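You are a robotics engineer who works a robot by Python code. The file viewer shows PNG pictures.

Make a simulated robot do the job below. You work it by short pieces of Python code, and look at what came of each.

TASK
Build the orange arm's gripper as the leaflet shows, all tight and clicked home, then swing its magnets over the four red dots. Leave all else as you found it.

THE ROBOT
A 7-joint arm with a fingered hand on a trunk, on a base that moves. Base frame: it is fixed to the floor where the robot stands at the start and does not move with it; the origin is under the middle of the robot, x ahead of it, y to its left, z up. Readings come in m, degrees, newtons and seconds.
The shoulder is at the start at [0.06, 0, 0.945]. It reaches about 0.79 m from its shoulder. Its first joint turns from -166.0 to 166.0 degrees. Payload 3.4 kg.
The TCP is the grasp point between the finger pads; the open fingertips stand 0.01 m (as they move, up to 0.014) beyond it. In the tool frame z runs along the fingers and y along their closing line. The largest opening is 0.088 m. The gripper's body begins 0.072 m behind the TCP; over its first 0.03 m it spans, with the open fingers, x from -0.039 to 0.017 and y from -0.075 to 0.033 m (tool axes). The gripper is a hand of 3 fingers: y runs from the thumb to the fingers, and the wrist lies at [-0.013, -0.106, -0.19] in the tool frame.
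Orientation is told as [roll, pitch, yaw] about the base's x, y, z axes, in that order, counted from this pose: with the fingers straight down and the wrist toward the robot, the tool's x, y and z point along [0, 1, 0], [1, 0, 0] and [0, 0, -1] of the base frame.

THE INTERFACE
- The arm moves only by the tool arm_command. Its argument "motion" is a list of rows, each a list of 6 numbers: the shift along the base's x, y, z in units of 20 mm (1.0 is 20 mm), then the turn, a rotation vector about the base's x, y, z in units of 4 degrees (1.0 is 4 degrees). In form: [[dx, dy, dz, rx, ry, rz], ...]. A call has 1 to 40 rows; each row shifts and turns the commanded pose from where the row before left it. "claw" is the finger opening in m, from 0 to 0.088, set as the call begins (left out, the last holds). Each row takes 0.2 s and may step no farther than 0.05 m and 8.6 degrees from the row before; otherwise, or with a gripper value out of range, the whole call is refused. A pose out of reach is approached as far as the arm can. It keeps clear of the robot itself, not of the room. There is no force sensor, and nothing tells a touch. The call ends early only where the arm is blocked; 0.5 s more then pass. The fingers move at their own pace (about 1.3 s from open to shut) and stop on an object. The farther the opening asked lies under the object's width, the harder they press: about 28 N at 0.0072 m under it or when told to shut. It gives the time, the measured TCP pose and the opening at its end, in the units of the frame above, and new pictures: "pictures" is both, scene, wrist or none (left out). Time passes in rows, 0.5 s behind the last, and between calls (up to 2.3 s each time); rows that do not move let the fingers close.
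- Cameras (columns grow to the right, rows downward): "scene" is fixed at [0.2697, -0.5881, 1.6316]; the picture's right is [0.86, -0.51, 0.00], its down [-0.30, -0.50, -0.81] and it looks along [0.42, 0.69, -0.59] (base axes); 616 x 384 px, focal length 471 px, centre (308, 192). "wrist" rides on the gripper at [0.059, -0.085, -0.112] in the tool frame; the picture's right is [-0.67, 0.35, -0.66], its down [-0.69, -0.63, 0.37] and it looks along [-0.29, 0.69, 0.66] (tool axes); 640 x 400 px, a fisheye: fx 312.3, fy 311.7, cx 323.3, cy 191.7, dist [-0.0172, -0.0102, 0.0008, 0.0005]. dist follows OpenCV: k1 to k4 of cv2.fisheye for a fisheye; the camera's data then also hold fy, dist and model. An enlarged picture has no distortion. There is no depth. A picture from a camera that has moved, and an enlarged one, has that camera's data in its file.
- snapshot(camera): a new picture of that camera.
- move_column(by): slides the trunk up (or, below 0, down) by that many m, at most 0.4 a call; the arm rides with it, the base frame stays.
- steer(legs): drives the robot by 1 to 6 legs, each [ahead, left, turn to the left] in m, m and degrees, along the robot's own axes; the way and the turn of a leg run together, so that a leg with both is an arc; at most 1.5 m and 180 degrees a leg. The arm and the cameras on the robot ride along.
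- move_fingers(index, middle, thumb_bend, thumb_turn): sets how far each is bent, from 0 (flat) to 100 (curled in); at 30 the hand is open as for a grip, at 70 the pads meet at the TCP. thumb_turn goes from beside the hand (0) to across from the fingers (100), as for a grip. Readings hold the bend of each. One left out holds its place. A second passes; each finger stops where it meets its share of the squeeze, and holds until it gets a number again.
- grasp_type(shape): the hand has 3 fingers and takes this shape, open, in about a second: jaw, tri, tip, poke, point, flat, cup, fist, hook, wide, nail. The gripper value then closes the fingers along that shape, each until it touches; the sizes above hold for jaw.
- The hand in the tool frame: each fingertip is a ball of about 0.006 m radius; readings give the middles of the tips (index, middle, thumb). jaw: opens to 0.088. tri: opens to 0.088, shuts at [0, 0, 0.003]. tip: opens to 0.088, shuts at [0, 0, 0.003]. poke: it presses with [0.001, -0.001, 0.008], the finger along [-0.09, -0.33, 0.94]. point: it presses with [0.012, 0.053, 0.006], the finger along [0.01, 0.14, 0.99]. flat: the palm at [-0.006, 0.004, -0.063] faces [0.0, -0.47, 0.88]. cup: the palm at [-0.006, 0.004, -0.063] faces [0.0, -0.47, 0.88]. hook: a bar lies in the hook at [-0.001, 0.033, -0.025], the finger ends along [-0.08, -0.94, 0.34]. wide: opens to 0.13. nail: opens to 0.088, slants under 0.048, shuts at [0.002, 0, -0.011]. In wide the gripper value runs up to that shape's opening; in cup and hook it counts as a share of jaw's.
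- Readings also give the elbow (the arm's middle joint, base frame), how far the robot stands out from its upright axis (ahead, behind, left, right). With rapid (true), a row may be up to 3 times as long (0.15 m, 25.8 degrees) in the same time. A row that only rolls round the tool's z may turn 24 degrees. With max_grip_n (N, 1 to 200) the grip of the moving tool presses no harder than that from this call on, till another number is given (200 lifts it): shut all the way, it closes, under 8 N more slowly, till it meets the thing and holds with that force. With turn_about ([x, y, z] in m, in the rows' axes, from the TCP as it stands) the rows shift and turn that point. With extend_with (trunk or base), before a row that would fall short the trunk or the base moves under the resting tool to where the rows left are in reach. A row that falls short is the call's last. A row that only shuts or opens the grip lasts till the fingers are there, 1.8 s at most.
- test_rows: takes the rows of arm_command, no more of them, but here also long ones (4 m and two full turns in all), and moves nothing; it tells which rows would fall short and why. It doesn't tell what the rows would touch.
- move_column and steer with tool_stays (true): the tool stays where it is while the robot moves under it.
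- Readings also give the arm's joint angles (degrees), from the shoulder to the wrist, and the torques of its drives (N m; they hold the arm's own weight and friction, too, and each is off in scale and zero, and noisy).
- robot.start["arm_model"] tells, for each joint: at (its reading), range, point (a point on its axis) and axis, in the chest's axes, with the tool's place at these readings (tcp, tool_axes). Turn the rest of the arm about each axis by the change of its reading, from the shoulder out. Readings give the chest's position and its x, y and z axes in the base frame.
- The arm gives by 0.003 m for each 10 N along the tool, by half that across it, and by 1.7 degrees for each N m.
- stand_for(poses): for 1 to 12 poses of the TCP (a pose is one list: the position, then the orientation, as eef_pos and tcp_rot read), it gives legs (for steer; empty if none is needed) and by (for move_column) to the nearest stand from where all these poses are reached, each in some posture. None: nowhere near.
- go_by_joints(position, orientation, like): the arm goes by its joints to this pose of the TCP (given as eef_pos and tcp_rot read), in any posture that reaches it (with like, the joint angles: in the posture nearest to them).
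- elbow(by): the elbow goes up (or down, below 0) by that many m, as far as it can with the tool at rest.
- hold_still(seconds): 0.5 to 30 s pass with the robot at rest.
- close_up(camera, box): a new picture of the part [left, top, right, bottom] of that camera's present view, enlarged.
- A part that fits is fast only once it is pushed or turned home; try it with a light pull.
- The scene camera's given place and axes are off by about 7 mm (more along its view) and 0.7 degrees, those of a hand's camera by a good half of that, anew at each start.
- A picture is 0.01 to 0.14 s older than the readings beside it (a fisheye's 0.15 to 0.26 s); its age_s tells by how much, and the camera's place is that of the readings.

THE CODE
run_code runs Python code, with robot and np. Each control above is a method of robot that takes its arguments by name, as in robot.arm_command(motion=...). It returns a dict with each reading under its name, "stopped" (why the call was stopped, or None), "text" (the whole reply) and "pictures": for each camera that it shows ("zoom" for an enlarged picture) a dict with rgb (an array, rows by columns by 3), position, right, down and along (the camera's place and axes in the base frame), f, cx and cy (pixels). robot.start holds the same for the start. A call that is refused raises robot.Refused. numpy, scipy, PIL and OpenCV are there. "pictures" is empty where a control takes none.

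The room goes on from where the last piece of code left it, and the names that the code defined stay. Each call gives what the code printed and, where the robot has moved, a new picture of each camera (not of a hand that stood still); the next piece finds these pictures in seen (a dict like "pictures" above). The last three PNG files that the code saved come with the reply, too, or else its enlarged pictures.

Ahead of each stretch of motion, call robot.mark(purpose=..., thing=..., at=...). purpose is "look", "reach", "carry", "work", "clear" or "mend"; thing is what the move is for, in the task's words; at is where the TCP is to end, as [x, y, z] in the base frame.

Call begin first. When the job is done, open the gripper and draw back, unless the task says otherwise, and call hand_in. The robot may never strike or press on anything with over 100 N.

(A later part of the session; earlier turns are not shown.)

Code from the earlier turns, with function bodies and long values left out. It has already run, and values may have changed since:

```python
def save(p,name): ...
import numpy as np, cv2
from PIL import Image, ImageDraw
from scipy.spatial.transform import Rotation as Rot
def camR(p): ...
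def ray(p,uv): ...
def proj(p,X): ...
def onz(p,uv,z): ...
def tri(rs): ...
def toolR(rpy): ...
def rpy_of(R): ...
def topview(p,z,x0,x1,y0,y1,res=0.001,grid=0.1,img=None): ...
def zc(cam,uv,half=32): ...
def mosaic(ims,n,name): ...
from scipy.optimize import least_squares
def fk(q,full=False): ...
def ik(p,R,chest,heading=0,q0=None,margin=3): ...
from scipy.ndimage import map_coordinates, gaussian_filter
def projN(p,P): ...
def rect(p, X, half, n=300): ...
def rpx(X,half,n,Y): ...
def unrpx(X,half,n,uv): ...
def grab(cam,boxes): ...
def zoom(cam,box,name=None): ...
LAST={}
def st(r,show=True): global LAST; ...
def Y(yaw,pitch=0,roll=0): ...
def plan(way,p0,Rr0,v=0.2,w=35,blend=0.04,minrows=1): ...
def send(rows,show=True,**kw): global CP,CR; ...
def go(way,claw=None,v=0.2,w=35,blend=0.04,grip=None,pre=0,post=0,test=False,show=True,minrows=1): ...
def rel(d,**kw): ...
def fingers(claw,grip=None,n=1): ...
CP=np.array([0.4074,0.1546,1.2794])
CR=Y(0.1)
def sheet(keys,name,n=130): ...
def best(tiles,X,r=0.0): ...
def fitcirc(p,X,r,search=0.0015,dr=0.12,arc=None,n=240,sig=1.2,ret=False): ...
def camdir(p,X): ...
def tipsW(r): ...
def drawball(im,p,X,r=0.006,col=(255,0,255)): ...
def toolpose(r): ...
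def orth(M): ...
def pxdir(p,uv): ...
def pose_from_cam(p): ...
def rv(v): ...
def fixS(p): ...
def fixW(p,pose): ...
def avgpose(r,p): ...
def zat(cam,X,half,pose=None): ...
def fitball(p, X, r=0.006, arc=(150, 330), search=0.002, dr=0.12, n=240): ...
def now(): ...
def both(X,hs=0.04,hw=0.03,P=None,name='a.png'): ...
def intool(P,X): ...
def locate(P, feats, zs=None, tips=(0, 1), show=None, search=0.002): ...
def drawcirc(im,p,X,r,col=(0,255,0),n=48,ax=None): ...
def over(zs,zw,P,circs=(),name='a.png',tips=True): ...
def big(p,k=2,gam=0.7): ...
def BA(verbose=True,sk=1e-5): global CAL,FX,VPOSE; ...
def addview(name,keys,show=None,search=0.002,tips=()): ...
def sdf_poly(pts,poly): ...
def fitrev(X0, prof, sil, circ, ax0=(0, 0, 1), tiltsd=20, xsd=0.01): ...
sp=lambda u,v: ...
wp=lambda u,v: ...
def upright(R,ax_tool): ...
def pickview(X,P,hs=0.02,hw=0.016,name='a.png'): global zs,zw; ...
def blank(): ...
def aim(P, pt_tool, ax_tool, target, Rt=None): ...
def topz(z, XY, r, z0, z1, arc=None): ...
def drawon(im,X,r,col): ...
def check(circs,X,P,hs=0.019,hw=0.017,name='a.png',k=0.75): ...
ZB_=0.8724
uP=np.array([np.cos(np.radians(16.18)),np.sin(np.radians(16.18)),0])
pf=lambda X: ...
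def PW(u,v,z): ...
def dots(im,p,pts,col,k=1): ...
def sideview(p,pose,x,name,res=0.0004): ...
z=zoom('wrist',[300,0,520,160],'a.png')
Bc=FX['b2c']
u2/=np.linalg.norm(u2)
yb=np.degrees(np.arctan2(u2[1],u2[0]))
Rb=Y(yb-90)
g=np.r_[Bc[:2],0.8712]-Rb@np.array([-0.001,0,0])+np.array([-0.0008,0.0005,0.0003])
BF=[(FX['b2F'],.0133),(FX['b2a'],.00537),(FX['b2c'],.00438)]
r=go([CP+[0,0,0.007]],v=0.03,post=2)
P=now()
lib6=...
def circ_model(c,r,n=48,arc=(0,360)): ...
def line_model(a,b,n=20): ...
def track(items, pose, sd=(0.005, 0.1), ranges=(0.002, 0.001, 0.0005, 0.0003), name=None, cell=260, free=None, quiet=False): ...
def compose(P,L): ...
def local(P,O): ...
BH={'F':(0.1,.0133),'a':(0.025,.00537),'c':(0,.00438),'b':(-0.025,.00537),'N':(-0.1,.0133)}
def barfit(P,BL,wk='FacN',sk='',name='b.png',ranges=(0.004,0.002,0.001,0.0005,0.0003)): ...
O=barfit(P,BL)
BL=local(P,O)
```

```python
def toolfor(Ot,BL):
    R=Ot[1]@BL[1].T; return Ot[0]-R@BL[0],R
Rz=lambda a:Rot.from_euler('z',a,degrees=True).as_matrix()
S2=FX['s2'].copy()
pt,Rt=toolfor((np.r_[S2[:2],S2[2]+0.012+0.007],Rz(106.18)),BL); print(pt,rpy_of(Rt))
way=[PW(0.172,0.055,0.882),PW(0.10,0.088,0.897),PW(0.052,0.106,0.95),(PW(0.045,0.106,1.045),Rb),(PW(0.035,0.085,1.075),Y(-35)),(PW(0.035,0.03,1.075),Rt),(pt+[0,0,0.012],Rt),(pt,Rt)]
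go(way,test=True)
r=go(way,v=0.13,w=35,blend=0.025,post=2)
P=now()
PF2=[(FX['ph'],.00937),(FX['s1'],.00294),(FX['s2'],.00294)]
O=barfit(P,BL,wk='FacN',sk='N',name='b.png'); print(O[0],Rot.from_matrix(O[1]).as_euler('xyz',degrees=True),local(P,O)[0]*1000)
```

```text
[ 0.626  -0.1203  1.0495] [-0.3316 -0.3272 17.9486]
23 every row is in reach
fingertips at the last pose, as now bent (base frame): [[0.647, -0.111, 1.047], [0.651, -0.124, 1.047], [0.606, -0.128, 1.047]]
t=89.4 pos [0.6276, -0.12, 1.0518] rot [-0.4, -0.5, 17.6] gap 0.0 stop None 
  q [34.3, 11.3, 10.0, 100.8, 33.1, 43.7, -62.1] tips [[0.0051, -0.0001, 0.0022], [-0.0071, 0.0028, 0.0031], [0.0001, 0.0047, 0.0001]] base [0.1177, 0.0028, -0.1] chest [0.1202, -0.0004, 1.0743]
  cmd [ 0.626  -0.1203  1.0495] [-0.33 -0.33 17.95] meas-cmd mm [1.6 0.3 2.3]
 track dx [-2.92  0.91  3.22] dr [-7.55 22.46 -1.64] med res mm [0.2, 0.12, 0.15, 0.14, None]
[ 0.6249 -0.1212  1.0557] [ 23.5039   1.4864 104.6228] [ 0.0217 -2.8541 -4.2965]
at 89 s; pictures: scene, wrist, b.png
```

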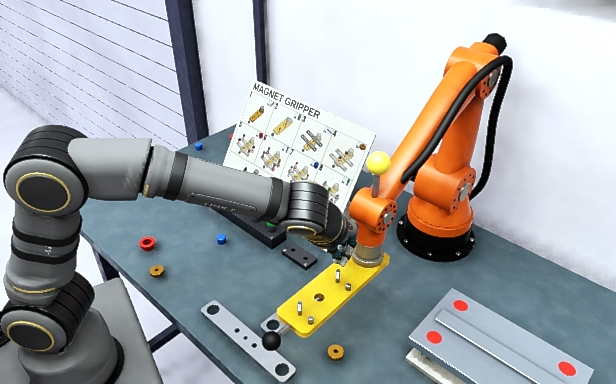

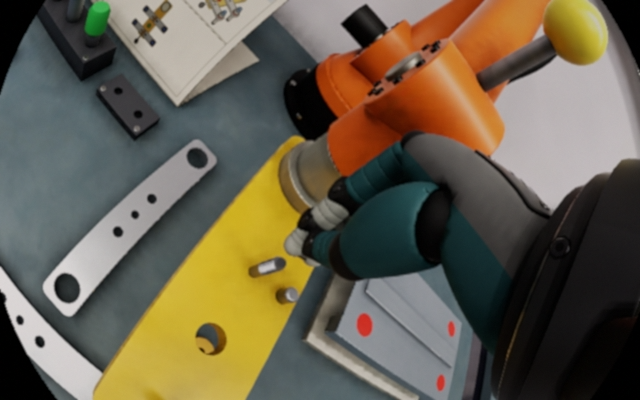

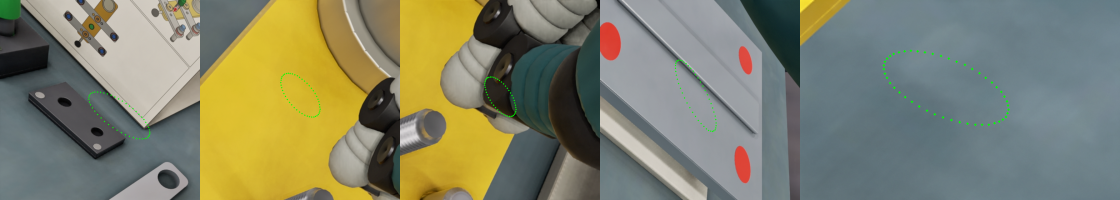

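```python
P=locate(now(),PF2[:1]+PF2[2:]+[(FX['hsL'],.00345),(FX['hsR'],.00345)])
wn=fixW(robot.snapshot(camera='wrist')['pictures']['wrist'],P)
A=onz(wn,(197,158),ZB_); B=onz(wn,(67,287),ZB_); print(A,B,np.linalg.norm(A-B))
O=((A+B)/2,Rz(np.degrees(np.arctan2(*(A-B)[1::-1]))))
O=barfit(P,local(P,O),wk='FacbN',name='b.png'); print(O[0],Rot.from_matrix(O[1]).as_euler('xyz',degrees=True),pf(O[0]))
BAR2=O
for k in ('ph','b1L','b1R'):
    z=fixS(zat('scene',FX[k],0.025)); print(k,(fitcirc(z,FX[k],0.00937 if k=='ph' else .0133,.002)[0]-FX[k])*1000)
z=fixW(zat('wrist',O[0],0.05,P),P); im=rect(z,O[0],0.04,400); Image.fromarray(im).save('a.png')
```

```text
locate dx mm [-0.97  0.48  1.1 ]
[ 0.7171 -0.0061  0.8724] [ 0.5244 -0.0568  0.8724] 0.19927502033552855
 track dx [-0.41 -0.64  0.21] dr [-0.66 -0.54 -0.06] med res mm [0.03, 0.05, 0.04, 0.04, 0.07]
[ 0.6204 -0.0321  0.8726] [-0.7741 -0.3529 14.6868] [0.0695 0.0879 0.8726]
ph [ 0.0887 -0.28    0.    ]
b1L [ 0.0559 -0.1485  0.    ]
b1R [ 0.0263 -0.1393  0.    ]
at 89 s; pictures: b.png, a.png
```

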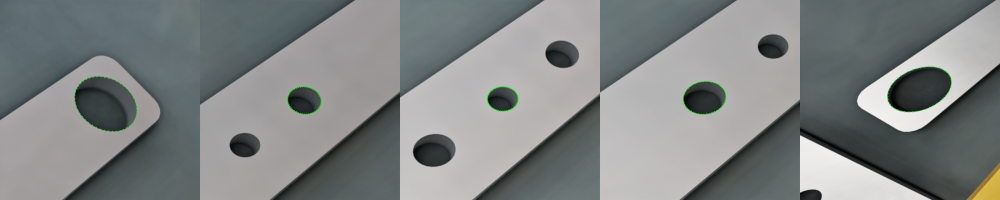

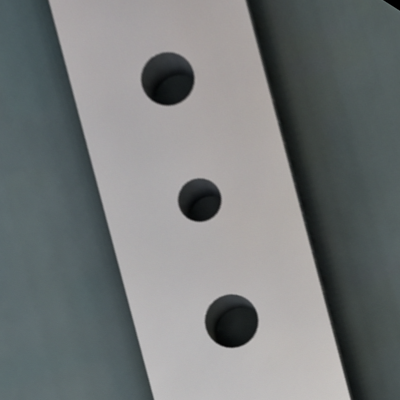

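```python
Bc=BAR2[0].copy(); Bc[2]=ZB_; yb=14.7
Rb=Y(yb-90)@rv([np.radians(0),0,0])
bias=np.array([-0.0012,0.0005,0.0])
g=np.r_[Bc[:2],0.8712]-Rb@np.array([-0.0015,0,0])+bias
robot.mark(purpose='mend',thing='first cross bar',at=g.tolist())
way=[(PW(0.03,0.02,1.075),Y(10)),(PW(0.035,0.085,1.07),Y(-40)),(PW(0.055,0.108,1.02),Rb),PW(0.066,0.108,0.915),(g+[0,0,0.018],Rb),(g+[0,0,0.003],Rb)]
r=go(way,claw=0.058,v=0.15,w=40,blend=0.02,post=2)
P=now()
O=barfit(P,local(P,(Bc,Rz(yb))),wk='FacN',name='b.png'); BL=local(P,O); print(O[0],Rot.from_matrix(O[1]).as_euler('xyz',degrees=True),BL[0]*1000)
```

```text
t=93.8 pos [0.6224, -0.0307, 0.8753] rot [0.0, -0.2, -75.3] gap 0.0591 stop None 
  q [16.6, 38.6, 31.7, 103.8, -68.4, 63.2, 129.5] tips [[0.0054, 0.0337, 0.0031], [-0.0094, 0.0352, 0.0027], [0.001, -0.0365, 0.0039]] base [0.1177, 0.0028, -0.1] chest [0.1205, -0.0001, 1.075]
  cmd [ 0.6206 -0.0312  0.8742] [  0.   -0.  -75.3] meas-cmd mm [1.8 0.5 1.1]
 track dx [-0.37  0.3  -0.09] dr [0.36 0.16 0.11] med res mm [0.02, 0.01, 0.01, 0.02]
[ 0.62   -0.0318  0.8723] [ 0.3908  0.0626 14.8066] [-2.4444 -0.2107  2.8945]
at 94 s; pictures: scene, wrist, b.png
```

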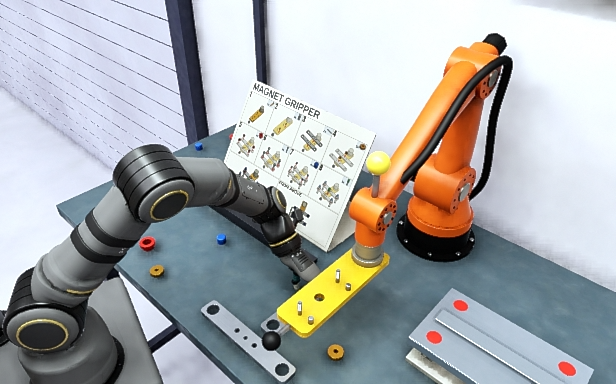

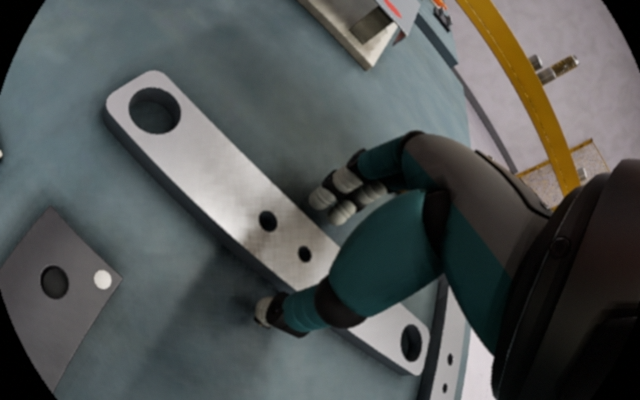

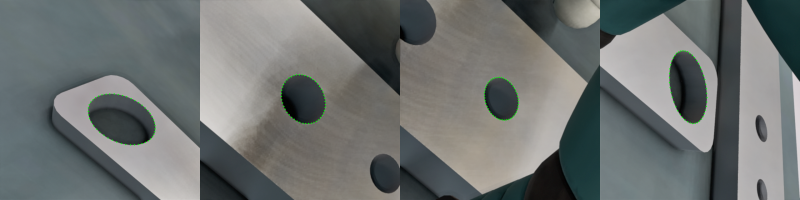

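```python
def showbar(tag,P,wk='FacN',name='b.png',ranges=(0.003,0.0015,0.0007,0.0003)):
    global BL,O
    O=barfit(P,BL,wk=wk,name=name,ranges=ranges); BL=local(P,O)
    print(tag,'in tool mm',(BL[0]*1000).round(2),'deg',np.degrees(Rot.from_matrix(np.diag([1.,-1,-1])@BL[1]).as_rotvec()).round(2),'world',O[0],Rot.from_matrix(O[1]).as_euler('xyz',degrees=True).round(2))
d=P[1]@np.array([-0.001,0,0.0058])
r=go([CP+d],v=0.02,post=1)
BL=(BL[0]-P[1].T@d,BL[1])
r=fingers(0.0,grip=20,n=3)
showbar('closed',now())
r=go([CP+[0,0,0.011]],v=0.03,post=2)
showbar('lifted',now())
r=st(robot.hold_still(seconds=1.0))
P=now(); showbar('held',P)
save(zoom('wrist',[250,180,370,310]),'a.png')
```

```text
t=94.9 pos [0.6212, -0.0304, 0.8693] rot [0.0, -0.2, -75.3] gap 0.0591 stop None 
  q [16.3, 39.1, 31.2, 104.1, -69.0, 62.7, 130.3] tips [[0.0054, 0.0337, 0.0031], [-0.0088, 0.0341, 0.0036], [0.001, -0.0365, 0.0039]] base [0.1177, 0.0028, -0.1] chest [0.12, 0.0011, 1.0752]
  cmd [ 0.6197 -0.0314  0.8684] [  0.   -0.  -75.3] meas-cmd mm [1.5 1.  0.9]
t=96.2 pos [0.6213, -0.0307, 0.8696] rot [0.1, -0.1, -75.3] gap 0.0395 stop None 
  q [16.4, 39.1, 31.3, 104.1, -68.9, 62.6, 130.2] tips [[0.0048, 0.024, 0.0033], [-0.0089, 0.022, 0.003], [0.0001, -0.0283, 0.0029]] base [0.1177, 0.0028, -0.1] chest [0.12, 0.0011, 1.0751]
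  cmd [ 0.6197 -0.0314  0.8684] [  0.   -0.  -75.3] meas-cmd mm [1.6 0.7 1.2]
 track dx [ 0.3   1.55 -0.27] dr [-0.16  0.08  0.1 ] med res mm [0.02, 0.01, 0.01, 0.02]
closed in tool mm [-0.76 -1.63 -2.63] deg [0.44 0.14 0.19] world [ 0.6198 -0.0293  0.8729] [ 0.33  0.06 14.87]
t=97.6 pos [0.6206, -0.0305, 0.8789] rot [0.0, -0.1, -75.3] gap 0.0304 stop None 
  q [16.7, 37.8, 31.6, 104.0, -67.8, 63.2, 128.8] tips [[0.005, 0.0217, 0.0027], [-0.01, 0.0223, 0.0028], [-0.0005, -0.0219, 0.0013]] base [0.1177, 0.0028, -0.1] chest [0.1205, 0.001, 1.0751]
  cmd [ 0.6197 -0.0314  0.8794] [  0.   -0.  -75.3] meas-cmd mm [ 0.9  0.9 -0.5]
 track dx [ 0.46 -0.12 -1.22] dr [-0.36  0.5  -2.14] med res mm [0.11, 0.08, 0.22, 0.2]
lifted in tool mm [-0.35 -1.4  -1.41] deg [ 0.22  0.71 -1.96] world [ 0.6204 -0.0294  0.8805] [ 0.07  0.72 12.76]
t=98.6 pos [0.6214, -0.0308, 0.8796] rot [0.0, -0.1, -75.3] gap 0.0302 stop None 
  q [16.7, 37.7, 31.7, 104.1, -67.7, 63.3, 128.8] tips [[0.005, 0.0217, 0.0027], [-0.01, 0.0223, 0.0028], [-0.0005, -0.0219, 0.0013]] base [0.1177, 0.0028, -0.1] chest [0.1205, 0.0011, 1.0751]
 track dx [-0.05 -0.02 -0.1 ] dr [ 0.21 -0.39 -0.07] med res mm [0.12, 0.09, 0.22, 0.28]
held in tool mm [-0.41 -1.39 -1.31] deg [ 0.34  0.28 -2.02] world [ 0.621  -0.0295  0.8813] [ 0.18  0.33 12.69]
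at 99 s; pictures: scene, wrist, b.png, a.png
```

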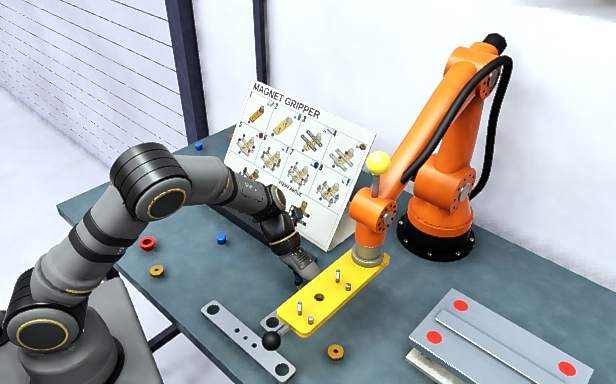

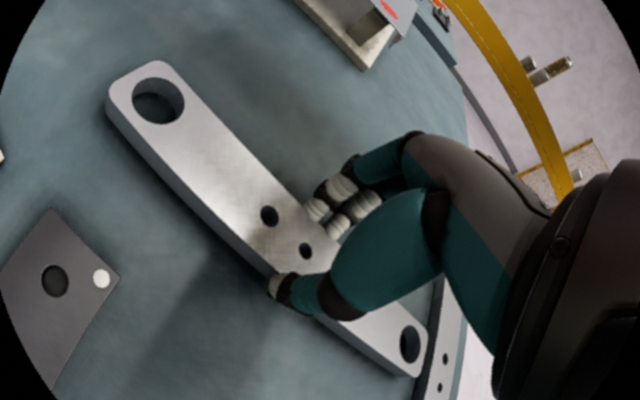

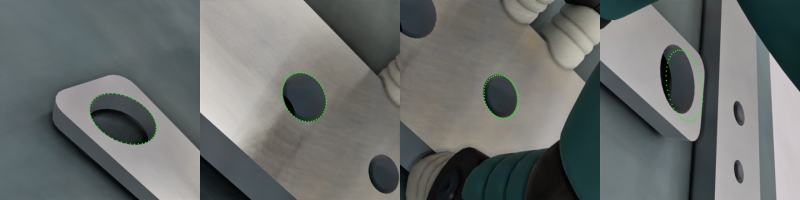

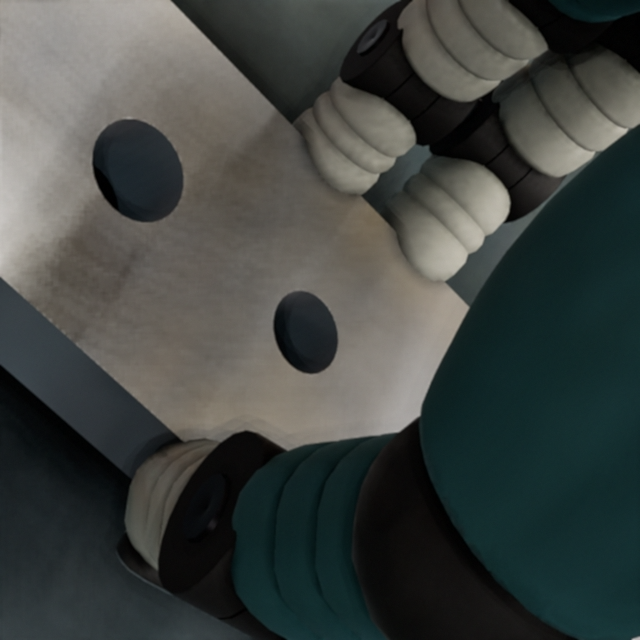

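```python
BL=(BL[0],BL[1]@Rz(2))
showbar('held',P,ranges=(0.005,0.003,0.0015,0.0007,0.0003))
z=fixW(zoom('wrist',[250,180,370,310]),P); im=big(z,1.3).copy()
T=P[0]+np.array(LAST['fingertips'])@P[1].T
for s in (-0.019,0.019):
    for h in (0,-0.012): dots(im,z,O[0]+np.array([[a,s,h] for a in np.linspace(-0.04,0.04,60)])@O[1].T,(0,255,0),1.3)
Image.fromarray(im).save('a.png')
```

```text
track dx [-0.13 -1.26 -1.64] dr [ 0.97 -1.31 -0.91] med res mm [0.03, 0.01, 0.01, 0.03]
held in tool mm [-0.85 -0.21  0.34] deg [ 0.95 -1.23 -0.93] world [ 0.6209 -0.0307  0.8797] [ 0.8  -1.18 13.78]
at 99 s; pictures: b.png, a.png
```

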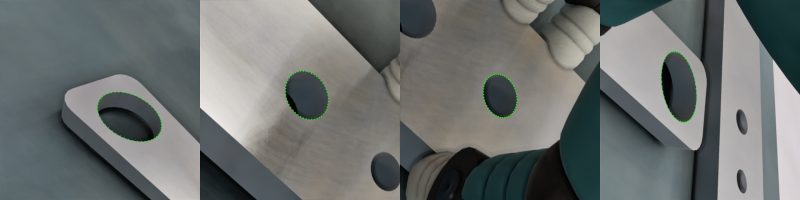

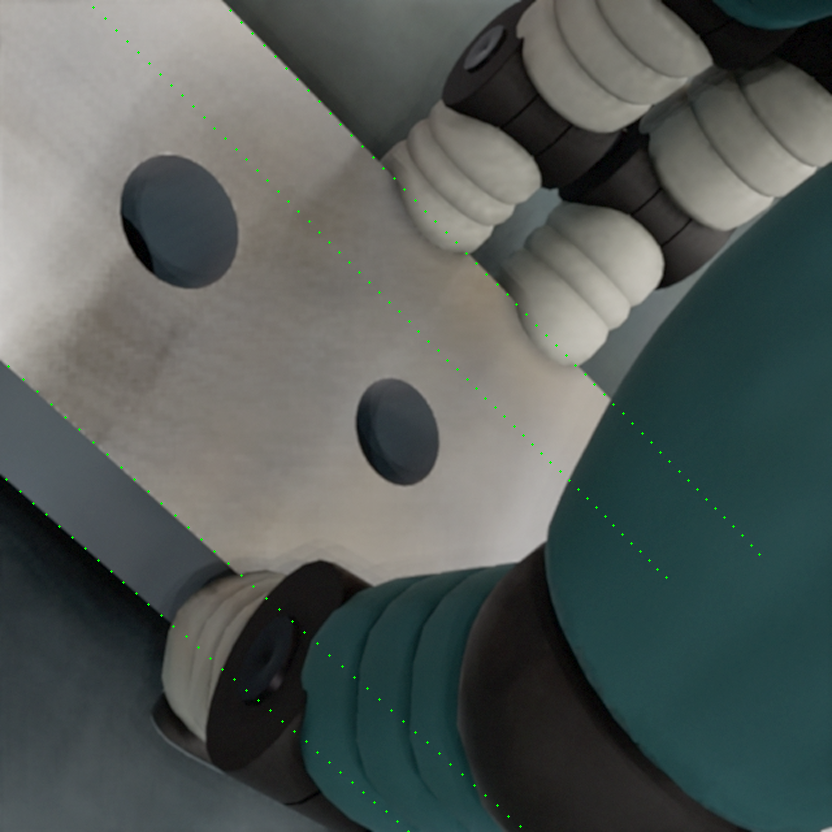

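```python
r=go([CP+[0,0,-0.0075]],v=0.03,show=False)
r=go([CP+[0,0,-0.003]],claw=0.044,pre=3,v=0.02,post=2)
P=now(); BL=local(P,(np.array([0.6209,-0.0307,ZB_]),Rz(14)))
showbar('open',P,ranges=(0.004,0.002,0.001,0.0004))
r=fingers(0.0,grip=13,n=6)
P=now(); showbar('closed',P,ranges=(0.004,0.002,0.001,0.0004))
```

```text
t=102.0 pos [0.6198, -0.0324, 0.8702] rot [0.0, -0.2, -75.3] gap 0.0444 stop None 
  q [16.1, 39.0, 30.8, 104.1, -68.7, 62.5, 130.1] tips [[0.0048, 0.0274, 0.0027], [-0.0095, 0.0283, 0.0029], [-0.0005, -0.0295, 0.0028]] base [0.1177, 0.0028, -0.1] chest [0.12, 0.001, 1.0751]
  cmd [ 0.6197 -0.0314  0.8689] [  0.   -0.  -75.3] meas-cmd mm [ 0.1 -1.   1.3]
 track dx [-1.78 -1.35  0.39] dr [ 0.38  0.16 -0.2 ] med res mm [0.02, 0.01, 0.01, 0.02]
open in tool mm [-1.15 -0.58 -2.49] deg [ 0.6   0.08 -0.89] world [ 0.6191 -0.0321  0.8728] [ 0.41  0.07 13.8 ]
t=103.5 pos [0.6199, -0.032, 0.8703] rot [0.1, -0.1, -75.3] gap 0.0323 stop None 
  q [16.1, 38.9, 30.9, 104.1, -68.7, 62.4, 130.0] tips [[0.0052, 0.0218, 0.0037], [-0.0098, 0.0217, 0.0029], [-0.0002, -0.0236, 0.0016]] base [0.1177, 0.0028, -0.1] chest [0.1201, 0.0011, 1.0751]
  cmd [ 0.6197 -0.0314  0.8689] [  0.   -0.  -75.3] meas-cmd mm [ 0.2 -0.6  1.4]
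 track dx [-0.01  0.57  0.11] dr [-0.2   0.02 -0.06] med res mm [0.02, 0.01, 0.01, 0.02]
closed in tool mm [-1.02 -1.14 -2.6 ] deg [ 0.41  0.14 -0.95] world [ 0.6192 -0.0311  0.873 ] [ 0.3   0.06 13.75]
at 103 s; pictures: scene, wrist, b.png
```

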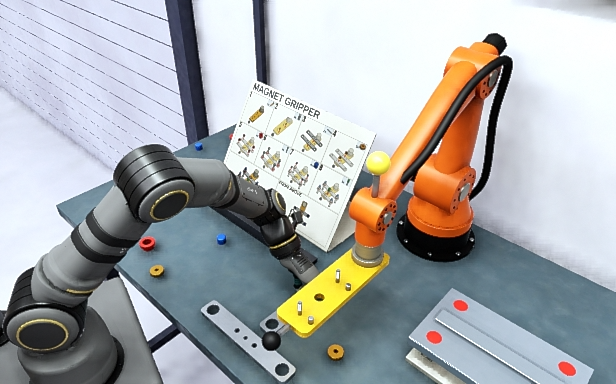

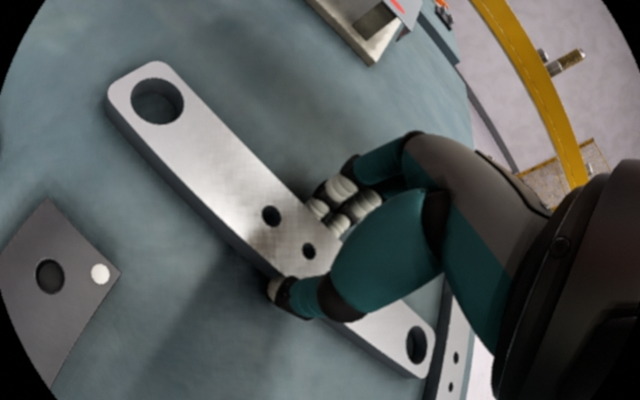

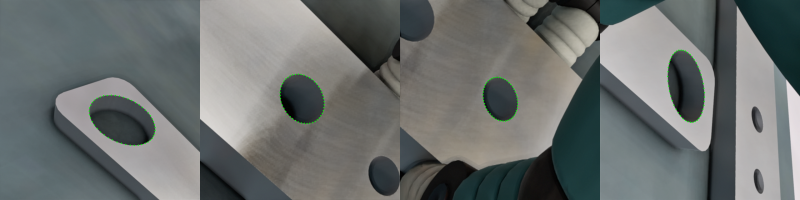

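```python
robot.mark(purpose='carry',thing='first cross bar',at=PW(0.05,0,1.012).tolist())
r=go([CP+[0,0,0.012],PW(0.062,0.104,0.90)],v=0.05,blend=0.01,post=2)
P=now(); showbar('lifted',P,ranges=(0.005,0.003,0.0015,0.0007,0.0003))
```

```text
t=105.1 pos [0.6098, -0.0197, 0.8987] rot [0.0, -0.2, -75.5] gap 0.0319 stop None 
  q [16.2, 33.3, 33.0, 106.6, -64.5, 64.5, 128.2] tips [[0.0052, 0.0218, 0.0037], [-0.0098, 0.0226, 0.0045], [-0.0002, -0.0236, 0.0016]] base [0.1177, 0.0028, -0.1] chest [0.1204, 0.0011, 1.0751]
  cmd [ 0.6087 -0.0187  0.9   ] [  0.   -0.  -75.3] meas-cmd mm [ 1.1 -1.  -1.3]
 track dx [-0.41 -0.01 -0.55] dr [ 0.89 -0.91 -0.27] med res mm [0.02, 0.01, 0.02, 0.02]
lifted in tool mm [-1.42 -1.23 -2.05] deg [ 1.05 -0.96 -1.22] world [ 0.6084 -0.0183  0.9014] [ 0.9  -0.92 13.4 ]
at 105 s; pictures: scene, wrist, b.png
```

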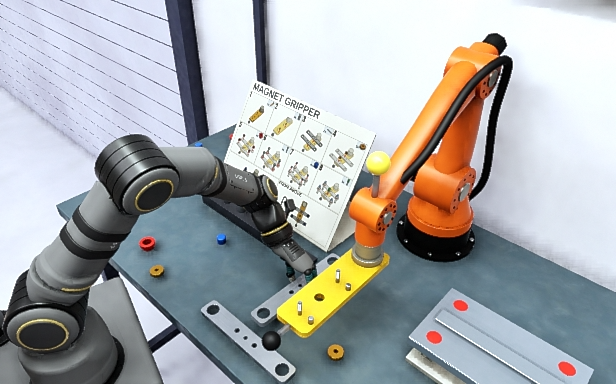

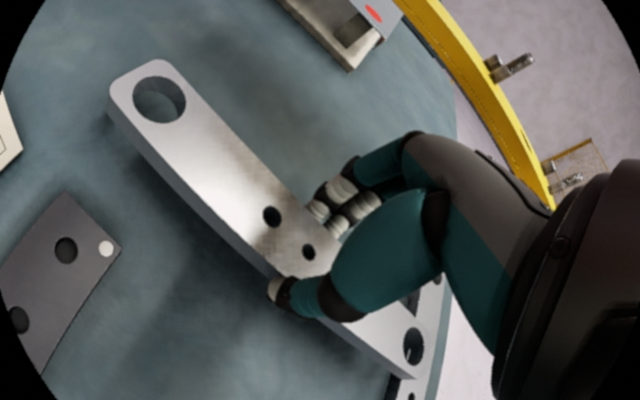

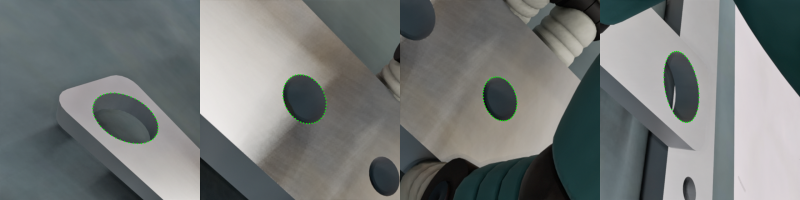

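```python
r=go([PW(0.055,0.108,0.95)],v=0.06,post=2)
P=now(); showbar('up',P,ranges=(0.005,0.003,0.0015,0.0007,0.0003))
```

```text
t=107.0 pos [0.6021, -0.0174, 0.9488] rot [0.0, -0.1, -75.5] gap 0.0325 stop None 
  q [18.1, 25.4, 35.3, 107.1, -58.1, 67.3, 121.6] tips [[0.0052, 0.0218, 0.0037], [-0.0085, 0.0219, 0.0032], [-0.0002, -0.0236, 0.0016]] base [0.1177, 0.0028, -0.1] chest [0.1203, 0.0011, 1.0751]
  cmd [ 0.6008 -0.0168  0.95  ] [  0.   -0.  -75.3] meas-cmd mm [ 1.3 -0.6 -1.2]
 track dx [0.29 0.24 0.16] dr [-1.04  1.74  0.39] med res mm [0.02, 0.01, 0.02, 0.02]
up in tool mm [-1.08 -1.39 -2.21] deg [ 0.46  0.99 -0.84] world [ 0.6008 -0.0158  0.9514] [ 0.35  1.   13.79]
at 107 s; pictures: scene, wrist, b.png
```

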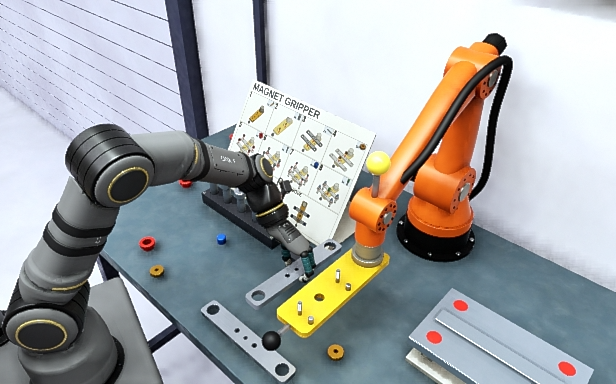

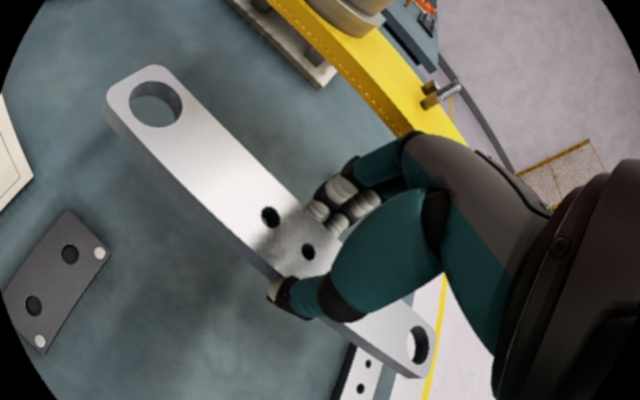

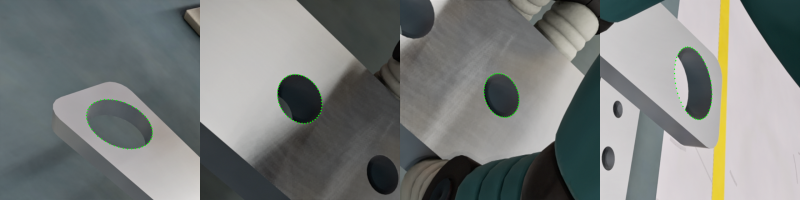

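```python
BL0=(BL[0],np.diag([1.,-1,-1])@rv(np.radians([0.5,0,-0.9])))
pt,Rt=toolfor((np.r_[S2[:2],S2[2]+0.012+0.008],Rz(106.18)),BL0); print(pt,rpy_of(Rt))
pt=pt+np.array([-0.001,0.0005,0])
way=[(PW(0.048,0.106,1.04),Rb),(PW(0.038,0.085,1.068),Y(-40)),(PW(0.04,0.03,1.068),Rt),(pt+[0,0,0.010],Rt),(pt,Rt)]
r=go(way,v=0.07,w=20,blend=0.025,post=3)
P=now(); showbar('over',P,ranges=(0.005,0.003,0.0015,0.0007,0.0003))
```

```text
[ 0.6272 -0.1206  1.0494] [-0.0039 -0.5    17.08  ]
t=114.7 pos [0.628, -0.1221, 1.0493] rot [0.3, -0.9, 16.7] gap 0.032 stop None 
  q [35.6, 11.5, 11.3, 100.9, 33.2, 43.3, -61.2] tips [[0.0047, 0.0216, 0.0028], [-0.0095, 0.0205, 0.0036], [-0.0001, -0.0238, 0.0029]] base [0.1177, 0.0028, -0.1] chest [0.1208, -0.0001, 1.0749]
  cmd [ 0.6262 -0.1201  1.0494] [-0.   -0.5  17.08] meas-cmd mm [ 1.8 -2.  -0.1]
 track dx [-0.26  0.08 -0.3 ] dr [ 2.48  0.79 -0.47] med res mm [0.02, 0.01, 0.01, 0.02]
over in tool mm [-0.92 -1.62 -1.92] deg [ 0.52 -1.61 -1.34] world [ 0.6271 -0.1227  1.0518] [ -0.27  -1.87 105.44]
at 115 s; pictures: scene, wrist, b.png
```

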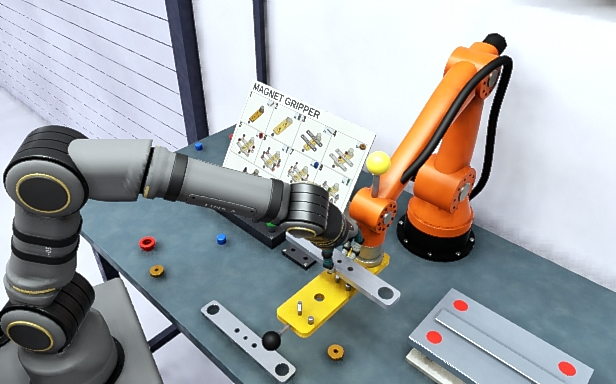

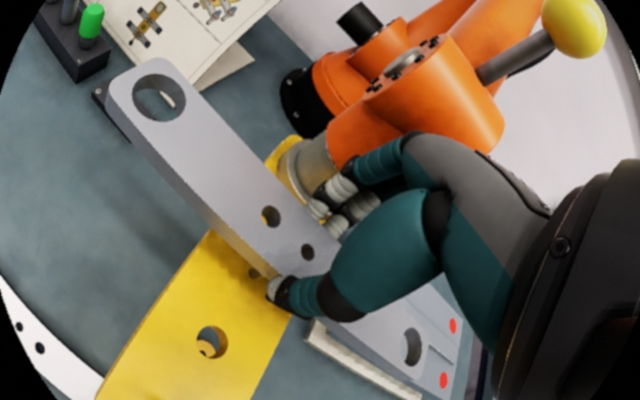

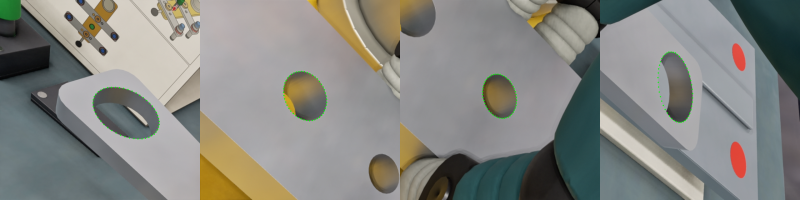

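```python
lib7=r'''
def joint(items,P,O,sdO=(0.004,0.05),ranges=(0.002,0.001,0.0005,0.0003),name='b.png',cell=170,sdP=(0.0006,0.0015),quiet=False):
    # items: (picture,(pts,tangents),moving body?,wrist?) ; static points are in the base frame
    x=np.zeros(12); sdv=np.r_[[sdP[0]]*3,[sdP[1]]*3,np.ones(3)*sdO[0],np.ones(3)*sdO[1]]
    G={}
    for it in items:
        if id(it[0]) not in G: G[id(it[0])]=gaussian_filter(np.sqrt(it[0]['rgb'].astype('f4')),(1.2,1.2,0))
    def W(x,Q,mv,wr):
        X=O[0]+x[6:9]+Q@(rv(x[9:12])@O[1]).T if mv else Q
        return P[0]+(X-P[0]-x[:3])@rv(x[3:6]) if wr else X
    for rg in ranges:
        M=[]
        for p,(Q,T),mv,wr in items:
            g=G[id(p)]; Pw=W(x,Q,mv,wr); uv=projN(p,Pw); tv=projN(p,W(x,Q+T*1e-4,mv,wr))-uv; tv/=np.linalg.norm(tv,axis=1)[:,None]; nv=np.c_[-tv[:,1],tv[:,0]]
            mpp=((Pw-p['position'])@p['along'])/p['f']; K=max(3,int((rg if mv else min(rg,0.0015))/mpp.mean())); s=np.arange(-K-1,K+2)
            S=(uv[:,None]+s[None,:,None]*nv[:,None]).astype('f4'); pr=cv2.remap(g,S[...,0],S[...,1],cv2.INTER_LINEAR,borderMode=cv2.BORDER_REPLICATE)
            d=np.linalg.norm(pr[:,2:]-pr[:,:-2],axis=2); dw=d*np.exp(-0.5*(s[1:-1]/(K*0.9))**2); j=np.clip(dw.argmax(1),1,d.shape[1]-2); ii=np.arange(len(j))
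            a,b,c=d[ii,j-1],d[ii,j],d[ii,j+1]; sub=np.clip(0.5*(a-c)/np.minimum(a-2*b+c,-1e-6),-1,1)
            H,Wd=g.shape[:2]; ok=(uv[:,0]>3)&(uv[:,0]<Wd-3)&(uv[:,1]>3)&(uv[:,1]<H-3)&(b>0.12)
            if 'mask' in p: ok&=~p['mask'][np.clip(uv[:,1].astype(int),0,H-1),np.clip(uv[:,0].astype(int),0,Wd-1)]
            M.append((p,Q,mv,wr,uv+(s[1:-1][j]+sub)[:,None]*nv,nv,mpp,ok*np.minimum(1,b/0.6)))
        res=lambda x,m:((projN(m[0],W(x,m[1],m[2],m[3]))-m[4])*m[5]).sum(1)*m[6]
        sc_=max(0.00015,rg/4)
        def f(x):
            o=[]
            for m in M:
                e=res(x,m); o.append(np.sign(e)*np.sqrt(np.log1p((e/sc_)**2))*m[7]*0.35*sc_/0.00015)
            return np.concatenate(o+[x/sdv])
        x=least_squares(f,x,x_scale=([.001]*3+[.02]*3)*2,max_nfev=30).x
    if not quiet: print(' joint dP',(x[:3]*1000).round(2),'dO',(x[6:9]*1000).round(2),np.degrees(x[9:]).round(1),'res',[round(float(np.median(np.abs(res(x,m)[m[7]>0])))*1000,2) if (m[7]>0).any() else None for m in M])
    if name:
        ims={}
        for p,(Q,T),mv,wr in items:
            im=ims.setdefault(id(p),(255*(p['rgb']/255.)**0.8).astype('u1').copy())
            for uv in projN(p,W(x,Q,mv,wr)): cv2.circle(im,(int(round(uv[0])),int(round(uv[1]))),2,(0,255,0) if mv else (255,0,255),-1)
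        o=[im if im.shape[0]==im.shape[1] else im[:,66:550] for im in ims.values()]
        Image.fromarray(np.hstack([cv2.resize(im,(int(im.shape[1]*cell/im.shape[0]),cell),interpolation=cv2.INTER_AREA) for im in o])).save(name)
    return (P[0]+x[:3],rv(x[3:6])@P[1]),(O[0]+x[6:9],rv(x[9:12])@O[1])
def stat(P,feats):
    return [(fixW(zat('wrist',X,max(r_*1.6+0.004,0.012),P),P),circ_model(X,r_,arc=(o[0] if o else (0,360))),False,True) for X,r_,*o in feats]
def baritems(P,O,wk,sk):
    it=[]
    for cam,ks in (('wrist',wk),('scene',sk)):
        for k in ks:
            s,r_=BH[k]; X=O[0]+O[1]@[s,0,0]
            z=fixW(zat(cam,X,r_*1.5+0.01,P),P) if cam=='wrist' else fixS(zat(cam,X,r_+0.008))
            it.append((z,circ_model([s,0,0],r_),True,cam=='wrist'))
    return it
def eul(R): return Rot.from_matrix(R).as_euler('xyz',degrees=True).round(2)
'''
open('lib7.py','w').write(lib7); exec(lib7)
# plate features as the scene camera sees them now
z=fixS(zat('scene',FX['ph'],0.02)); PH=fitcirc(z,FX['ph'],.00937,.001)[0]; print(PH-FX['ph'])
S2=PH+0.05*uP; S2[2]=1.0316; S1=PH-0.05*uP; S1[2]=1.0316; print(S2-FX['s2'],S1-FX['s1'])
def overbar(stud,feats,wk='FacN',sk='Nbc'):
    global P,O,BL
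    P=now(); O=compose(P,BL)
    P,O=joint(stat(P,feats)+baritems(P,O,wk,sk),P,O,ranges=(0.004,0.002,0.001,0.0005,0.0003)); BL=local(P,O)
    bot=O[0]-0.012*O[1][:,2]; print('hole bottom rel stud top mm',((bot-stud)*1000).round(2),'bar',eul(O[1]),'in tool',(BL[0]*1000).round(1),'err',((P[0]-CP)*1000).round(1))
    return bot-stud
e=overbar(S2,[(PH,.00937),(FX['rsR'],.00345)])
```

```text
[ 0.     -0.0003  0.    ]
[-0.     -0.0004  0.    ] [-0.0002 -0.0007  0.0004]
 joint dP [ 0.42  0.69 -0.02] dO [ 0.39  0.7  -0.01] [-0.  0. -0.] res [0.04, 0.07, 0.02, 0.01, 0.01, 0.03, 0.06, 0.03, 0.03]
hole bottom rel stud top mm [1.28 0.84 8.22] bar [ -0.24  -1.84 105.44] in tool [-0.9 -1.6 -1.9] err [ 2.6 -0.5  0.5]
at 115 s; pictures: b.png
```

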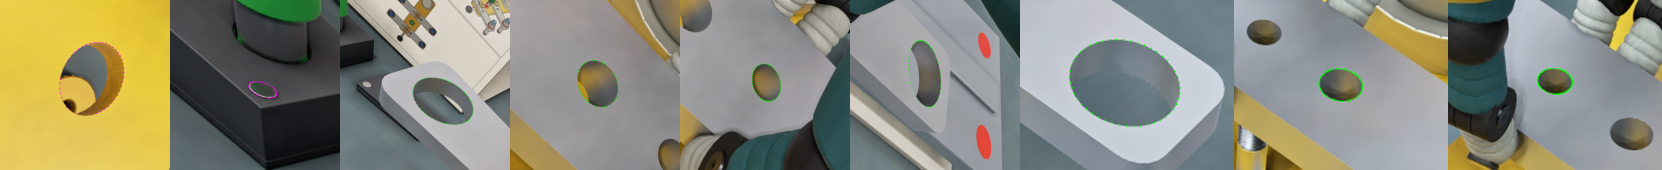

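```python
def corr(e,dz,Rw=np.eye(3),pivot=None,v=0.015,post=2,show=False):
    pv=(O[0]-0.012*O[1][:,2]) if pivot is None else pivot
    newP=pv+Rw@(P[0]-pv)-np.r_[e[:2],0]
    d=newP-P[0]
    return go([(CP+d+[0,0,dz*0.5],Rw@CR),(CP+d+[0,0,dz],Rw@CR)],v=v,w=10,post=post,blend=0.002,show=show)
Rw=Rz(0.74)@rv(-uP*np.radians(1.2))
print(eul(Rw@O[1]))
r=corr(e*0.9,-0.0065,Rw)
e=overbar(S2,[(PH,.00937),(FX['rsR'],.00345)])
```

```text
[ -0.26  -0.64 106.18]
 joint dP [ 0.29 -0.28 -0.1 ] dO [ 0.48 -0.69 -0.11] [-0.1  0.1  1.2] res [0.03, 0.08, 0.01, 0.01, 0.01, 0.02, 0.07, 0.03, 0.04]
hole bottom rel stud top mm [-0.49  0.09  2.49] bar [ -0.09  -0.53 107.17] in tool [-1.4 -1.6 -1.9] err [ 1.9 -0.1  1.3]
at 116 s; pictures: scene, wrist, b.png
```

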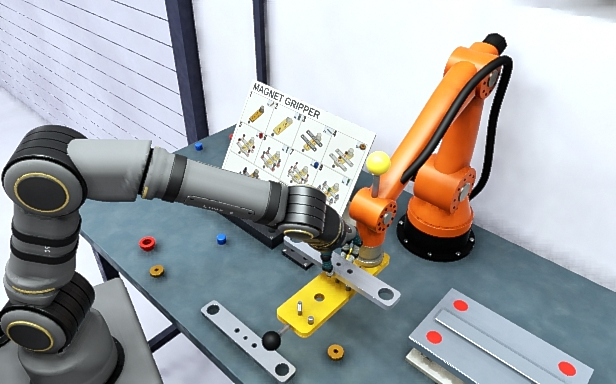

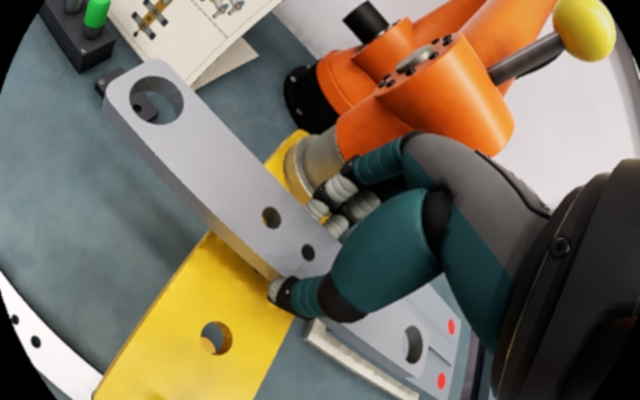

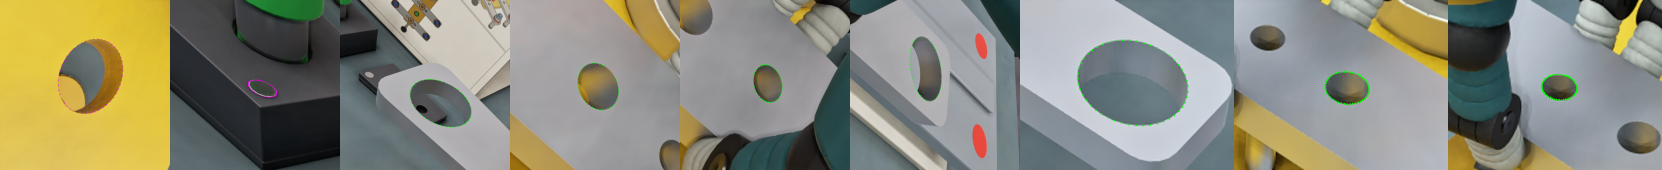

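```python
r=go([CP+[0.0004,-0.0001,-0.001],CP+[0.0004,-0.0001,-0.008]],v=0.012,post=2,blend=0.0005,show=False)
e=overbar(S2,[(PH,.00937),(FX['rsR'],.00345)],wk='FaN',sk='Nb')
```

```text
joint dP [ 0.38 -0.56  0.56] dO [ 0.32 -0.38  0.51] [ 0.2  0.  -0.3] res [0.05, 0.07, 0.03, 0.02, 0.05, 0.2, 0.05]
hole bottom rel stud top mm [-0.47 -0.05 -6.78] bar [ -0.16  -0.86 106.73] in tool [-1.2 -1.6 -1.9] err [ 1.5 -0.4  0.1]
at 118 s; pictures: scene, wrist, b.png
```

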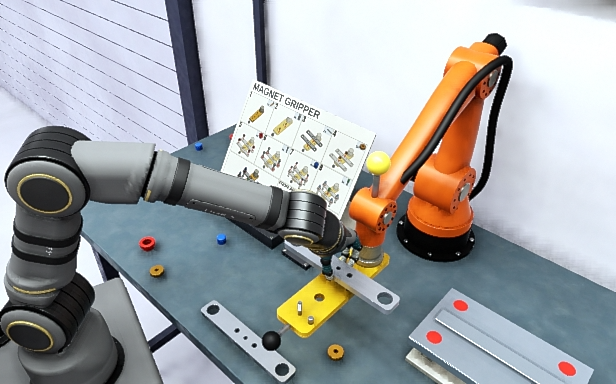

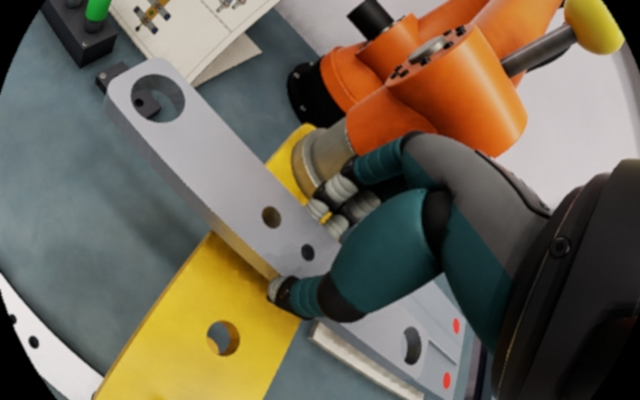

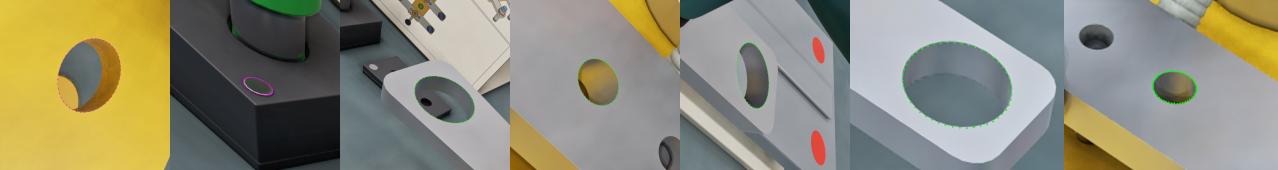

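```python
r=go([(CP+[0.0003,0,-0.006],Rz(-0.4)@CR),CP+[0.0003,0,-0.019]],v=0.02,post=2,blend=0.002,show=False)
e=overbar(S2,[(PH,.00937),(FX['rsR'],.00345)],wk='FaN',sk='Nb')
```

```text
joint dP [ 0.86  0.78 -0.91] dO [ 0.64  0.8  -0.88] [-0.1  0.1 -0.2] res [0.06, 0.08, 0.02, 0.01, 0.02, 0.06, 0.03]
hole bottom rel stud top mm [  0.34   0.22 -25.88] bar [ -0.06  -0.81 106.48] in tool [-1.1 -1.8 -1.9] err [ 2.3 -0.1 -0.1]
at 120 s; pictures: scene, wrist, b.png
```

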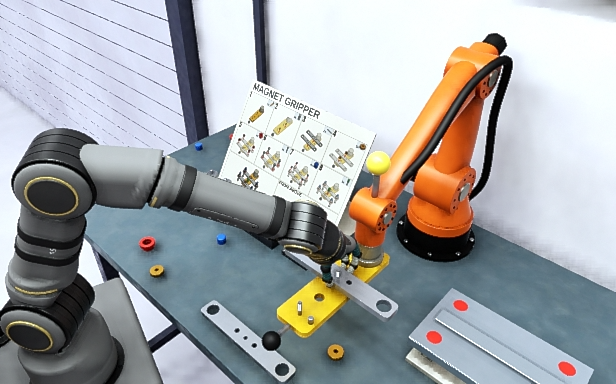

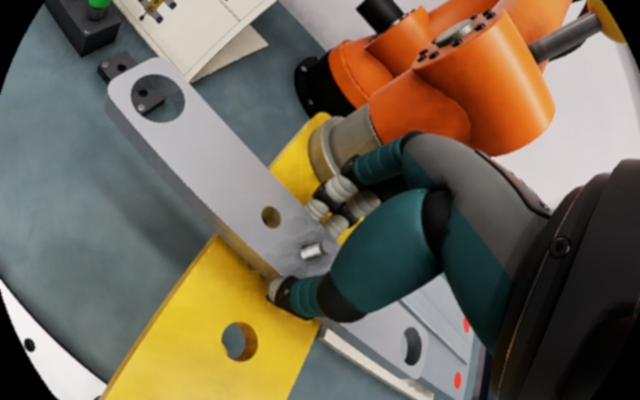

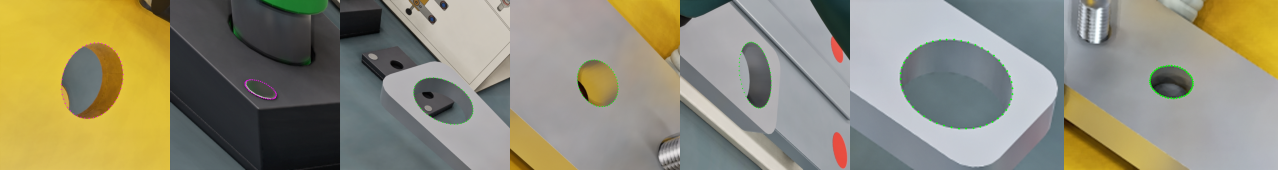

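```python
r=go([CP+[-0.0003,-0.0002,-0.006]],v=0.02,post=1,show=False)
e=overbar(S2,[(PH,.00937),(FX['rsR'],.00345)],wk='FaN',sk='Nb')
B1=np.r_[(FX['b1L']+FX['b1R'])[:2]/2,ZB_]; yb=106.24
Rb=Y(yb-90)
g=np.r_[B1[:2],0.8702]-Rb@np.array([-0.001,0,0])+np.array([-0.001,0.0005,0])
way=[CP+[0,0,0.035],PW(0.02,0.04,1.07),(PW(-0.075,0.105,1.03),Rb),(g+[0,0,0.04],Rb),(g+[0,0,0.004],Rb)]
go(way,test=True)
```

```text
joint dP [0.76 0.82 0.61] dO [0.78 1.07 0.61] [-0.9 -0.2 -0.3] res [0.16, 0.06, 0.02, 0.02, 0.03, 0.03, 0.04]
hole bottom rel stud top mm [  0.14   0.08 -30.96] bar [ -0.04   0.09 106.16] in tool [-0.8 -1.7 -1.9] err [ 2.3 -0.1  0.9]
12 would fall short: row 9, 10, 11 (row 9: joint 4 at its end (1 is at the shoulder); short by 0.033 m and 0.0 degrees; the last pose is in reach with the trunk moved by -0.15 m; with extend_with the robot looks for a place from which the rows are in reach)
fingertips at the last pose, as now bent (base frame): [[0.482, -0.045, 0.871], [0.486, -0.06, 0.871], [0.44, -0.063, 0.871]]
at 121 s; pictures: scene, wrist, b.png
```

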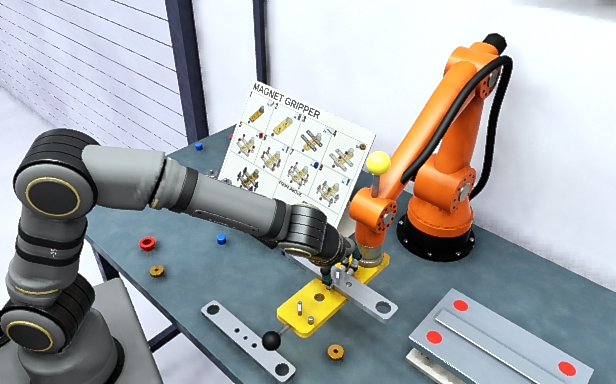

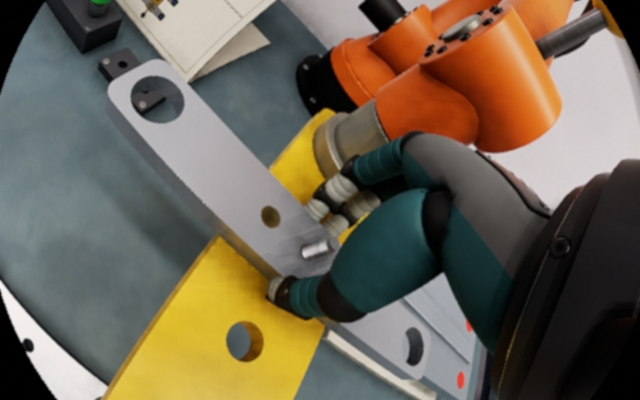

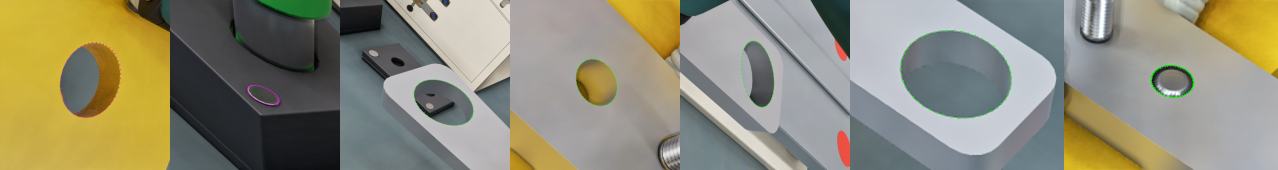

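```python
BAR_IN=O
robot.mark(purpose='clear',thing='first cross bar',at=(CP+[0,0,0.04]).tolist())
r=go([CP+[0,0,0.012],CP+[-0.004,-0.001,0.04]],claw=0.05,pre=3,v=0.1,show=False)
NB=FX['nutB'].copy(); z=fixS(zat('scene',NB,0.025)); C,rr,im=fitcirc(z,NB,0.014,0.002); print(C,rr,pf(C)); NB=C
Rn=Y(61)
gN=np.r_[NB[:2],0.8712]-Rn@np.array([-0.0015,0.0003,0])+[-0.001,0.0005,0]
way=[(PW(-0.015,-0.04,1.065),Y(30)),(PW(-0.045,-0.115,1.03),Rn),PW(-0.04,-0.115,0.93),PW(-0.02,-0.085,0.893),PW(0.002,-0.06,0.888)]
go(way+[PW(0.005,-0.052,0.876),gN,PW(-0.01,-0.1,0.878),(PW(-0.025,-0.18,0.873),Y(40))],test=True)
save(z,'a.png')
```

```text
[ 0.5957 -0.1731  0.8753] 0.014838252935117554 [ 0.0067 -0.0401  0.8753]
19 every row is in reach
fingertips at the last pose, as now bent (base frame): [[0.626, -0.293, 0.87], [0.636, -0.305, 0.87], [0.581, -0.337, 0.871]]
at 124 s; pictures: scene, wrist, a.png
```

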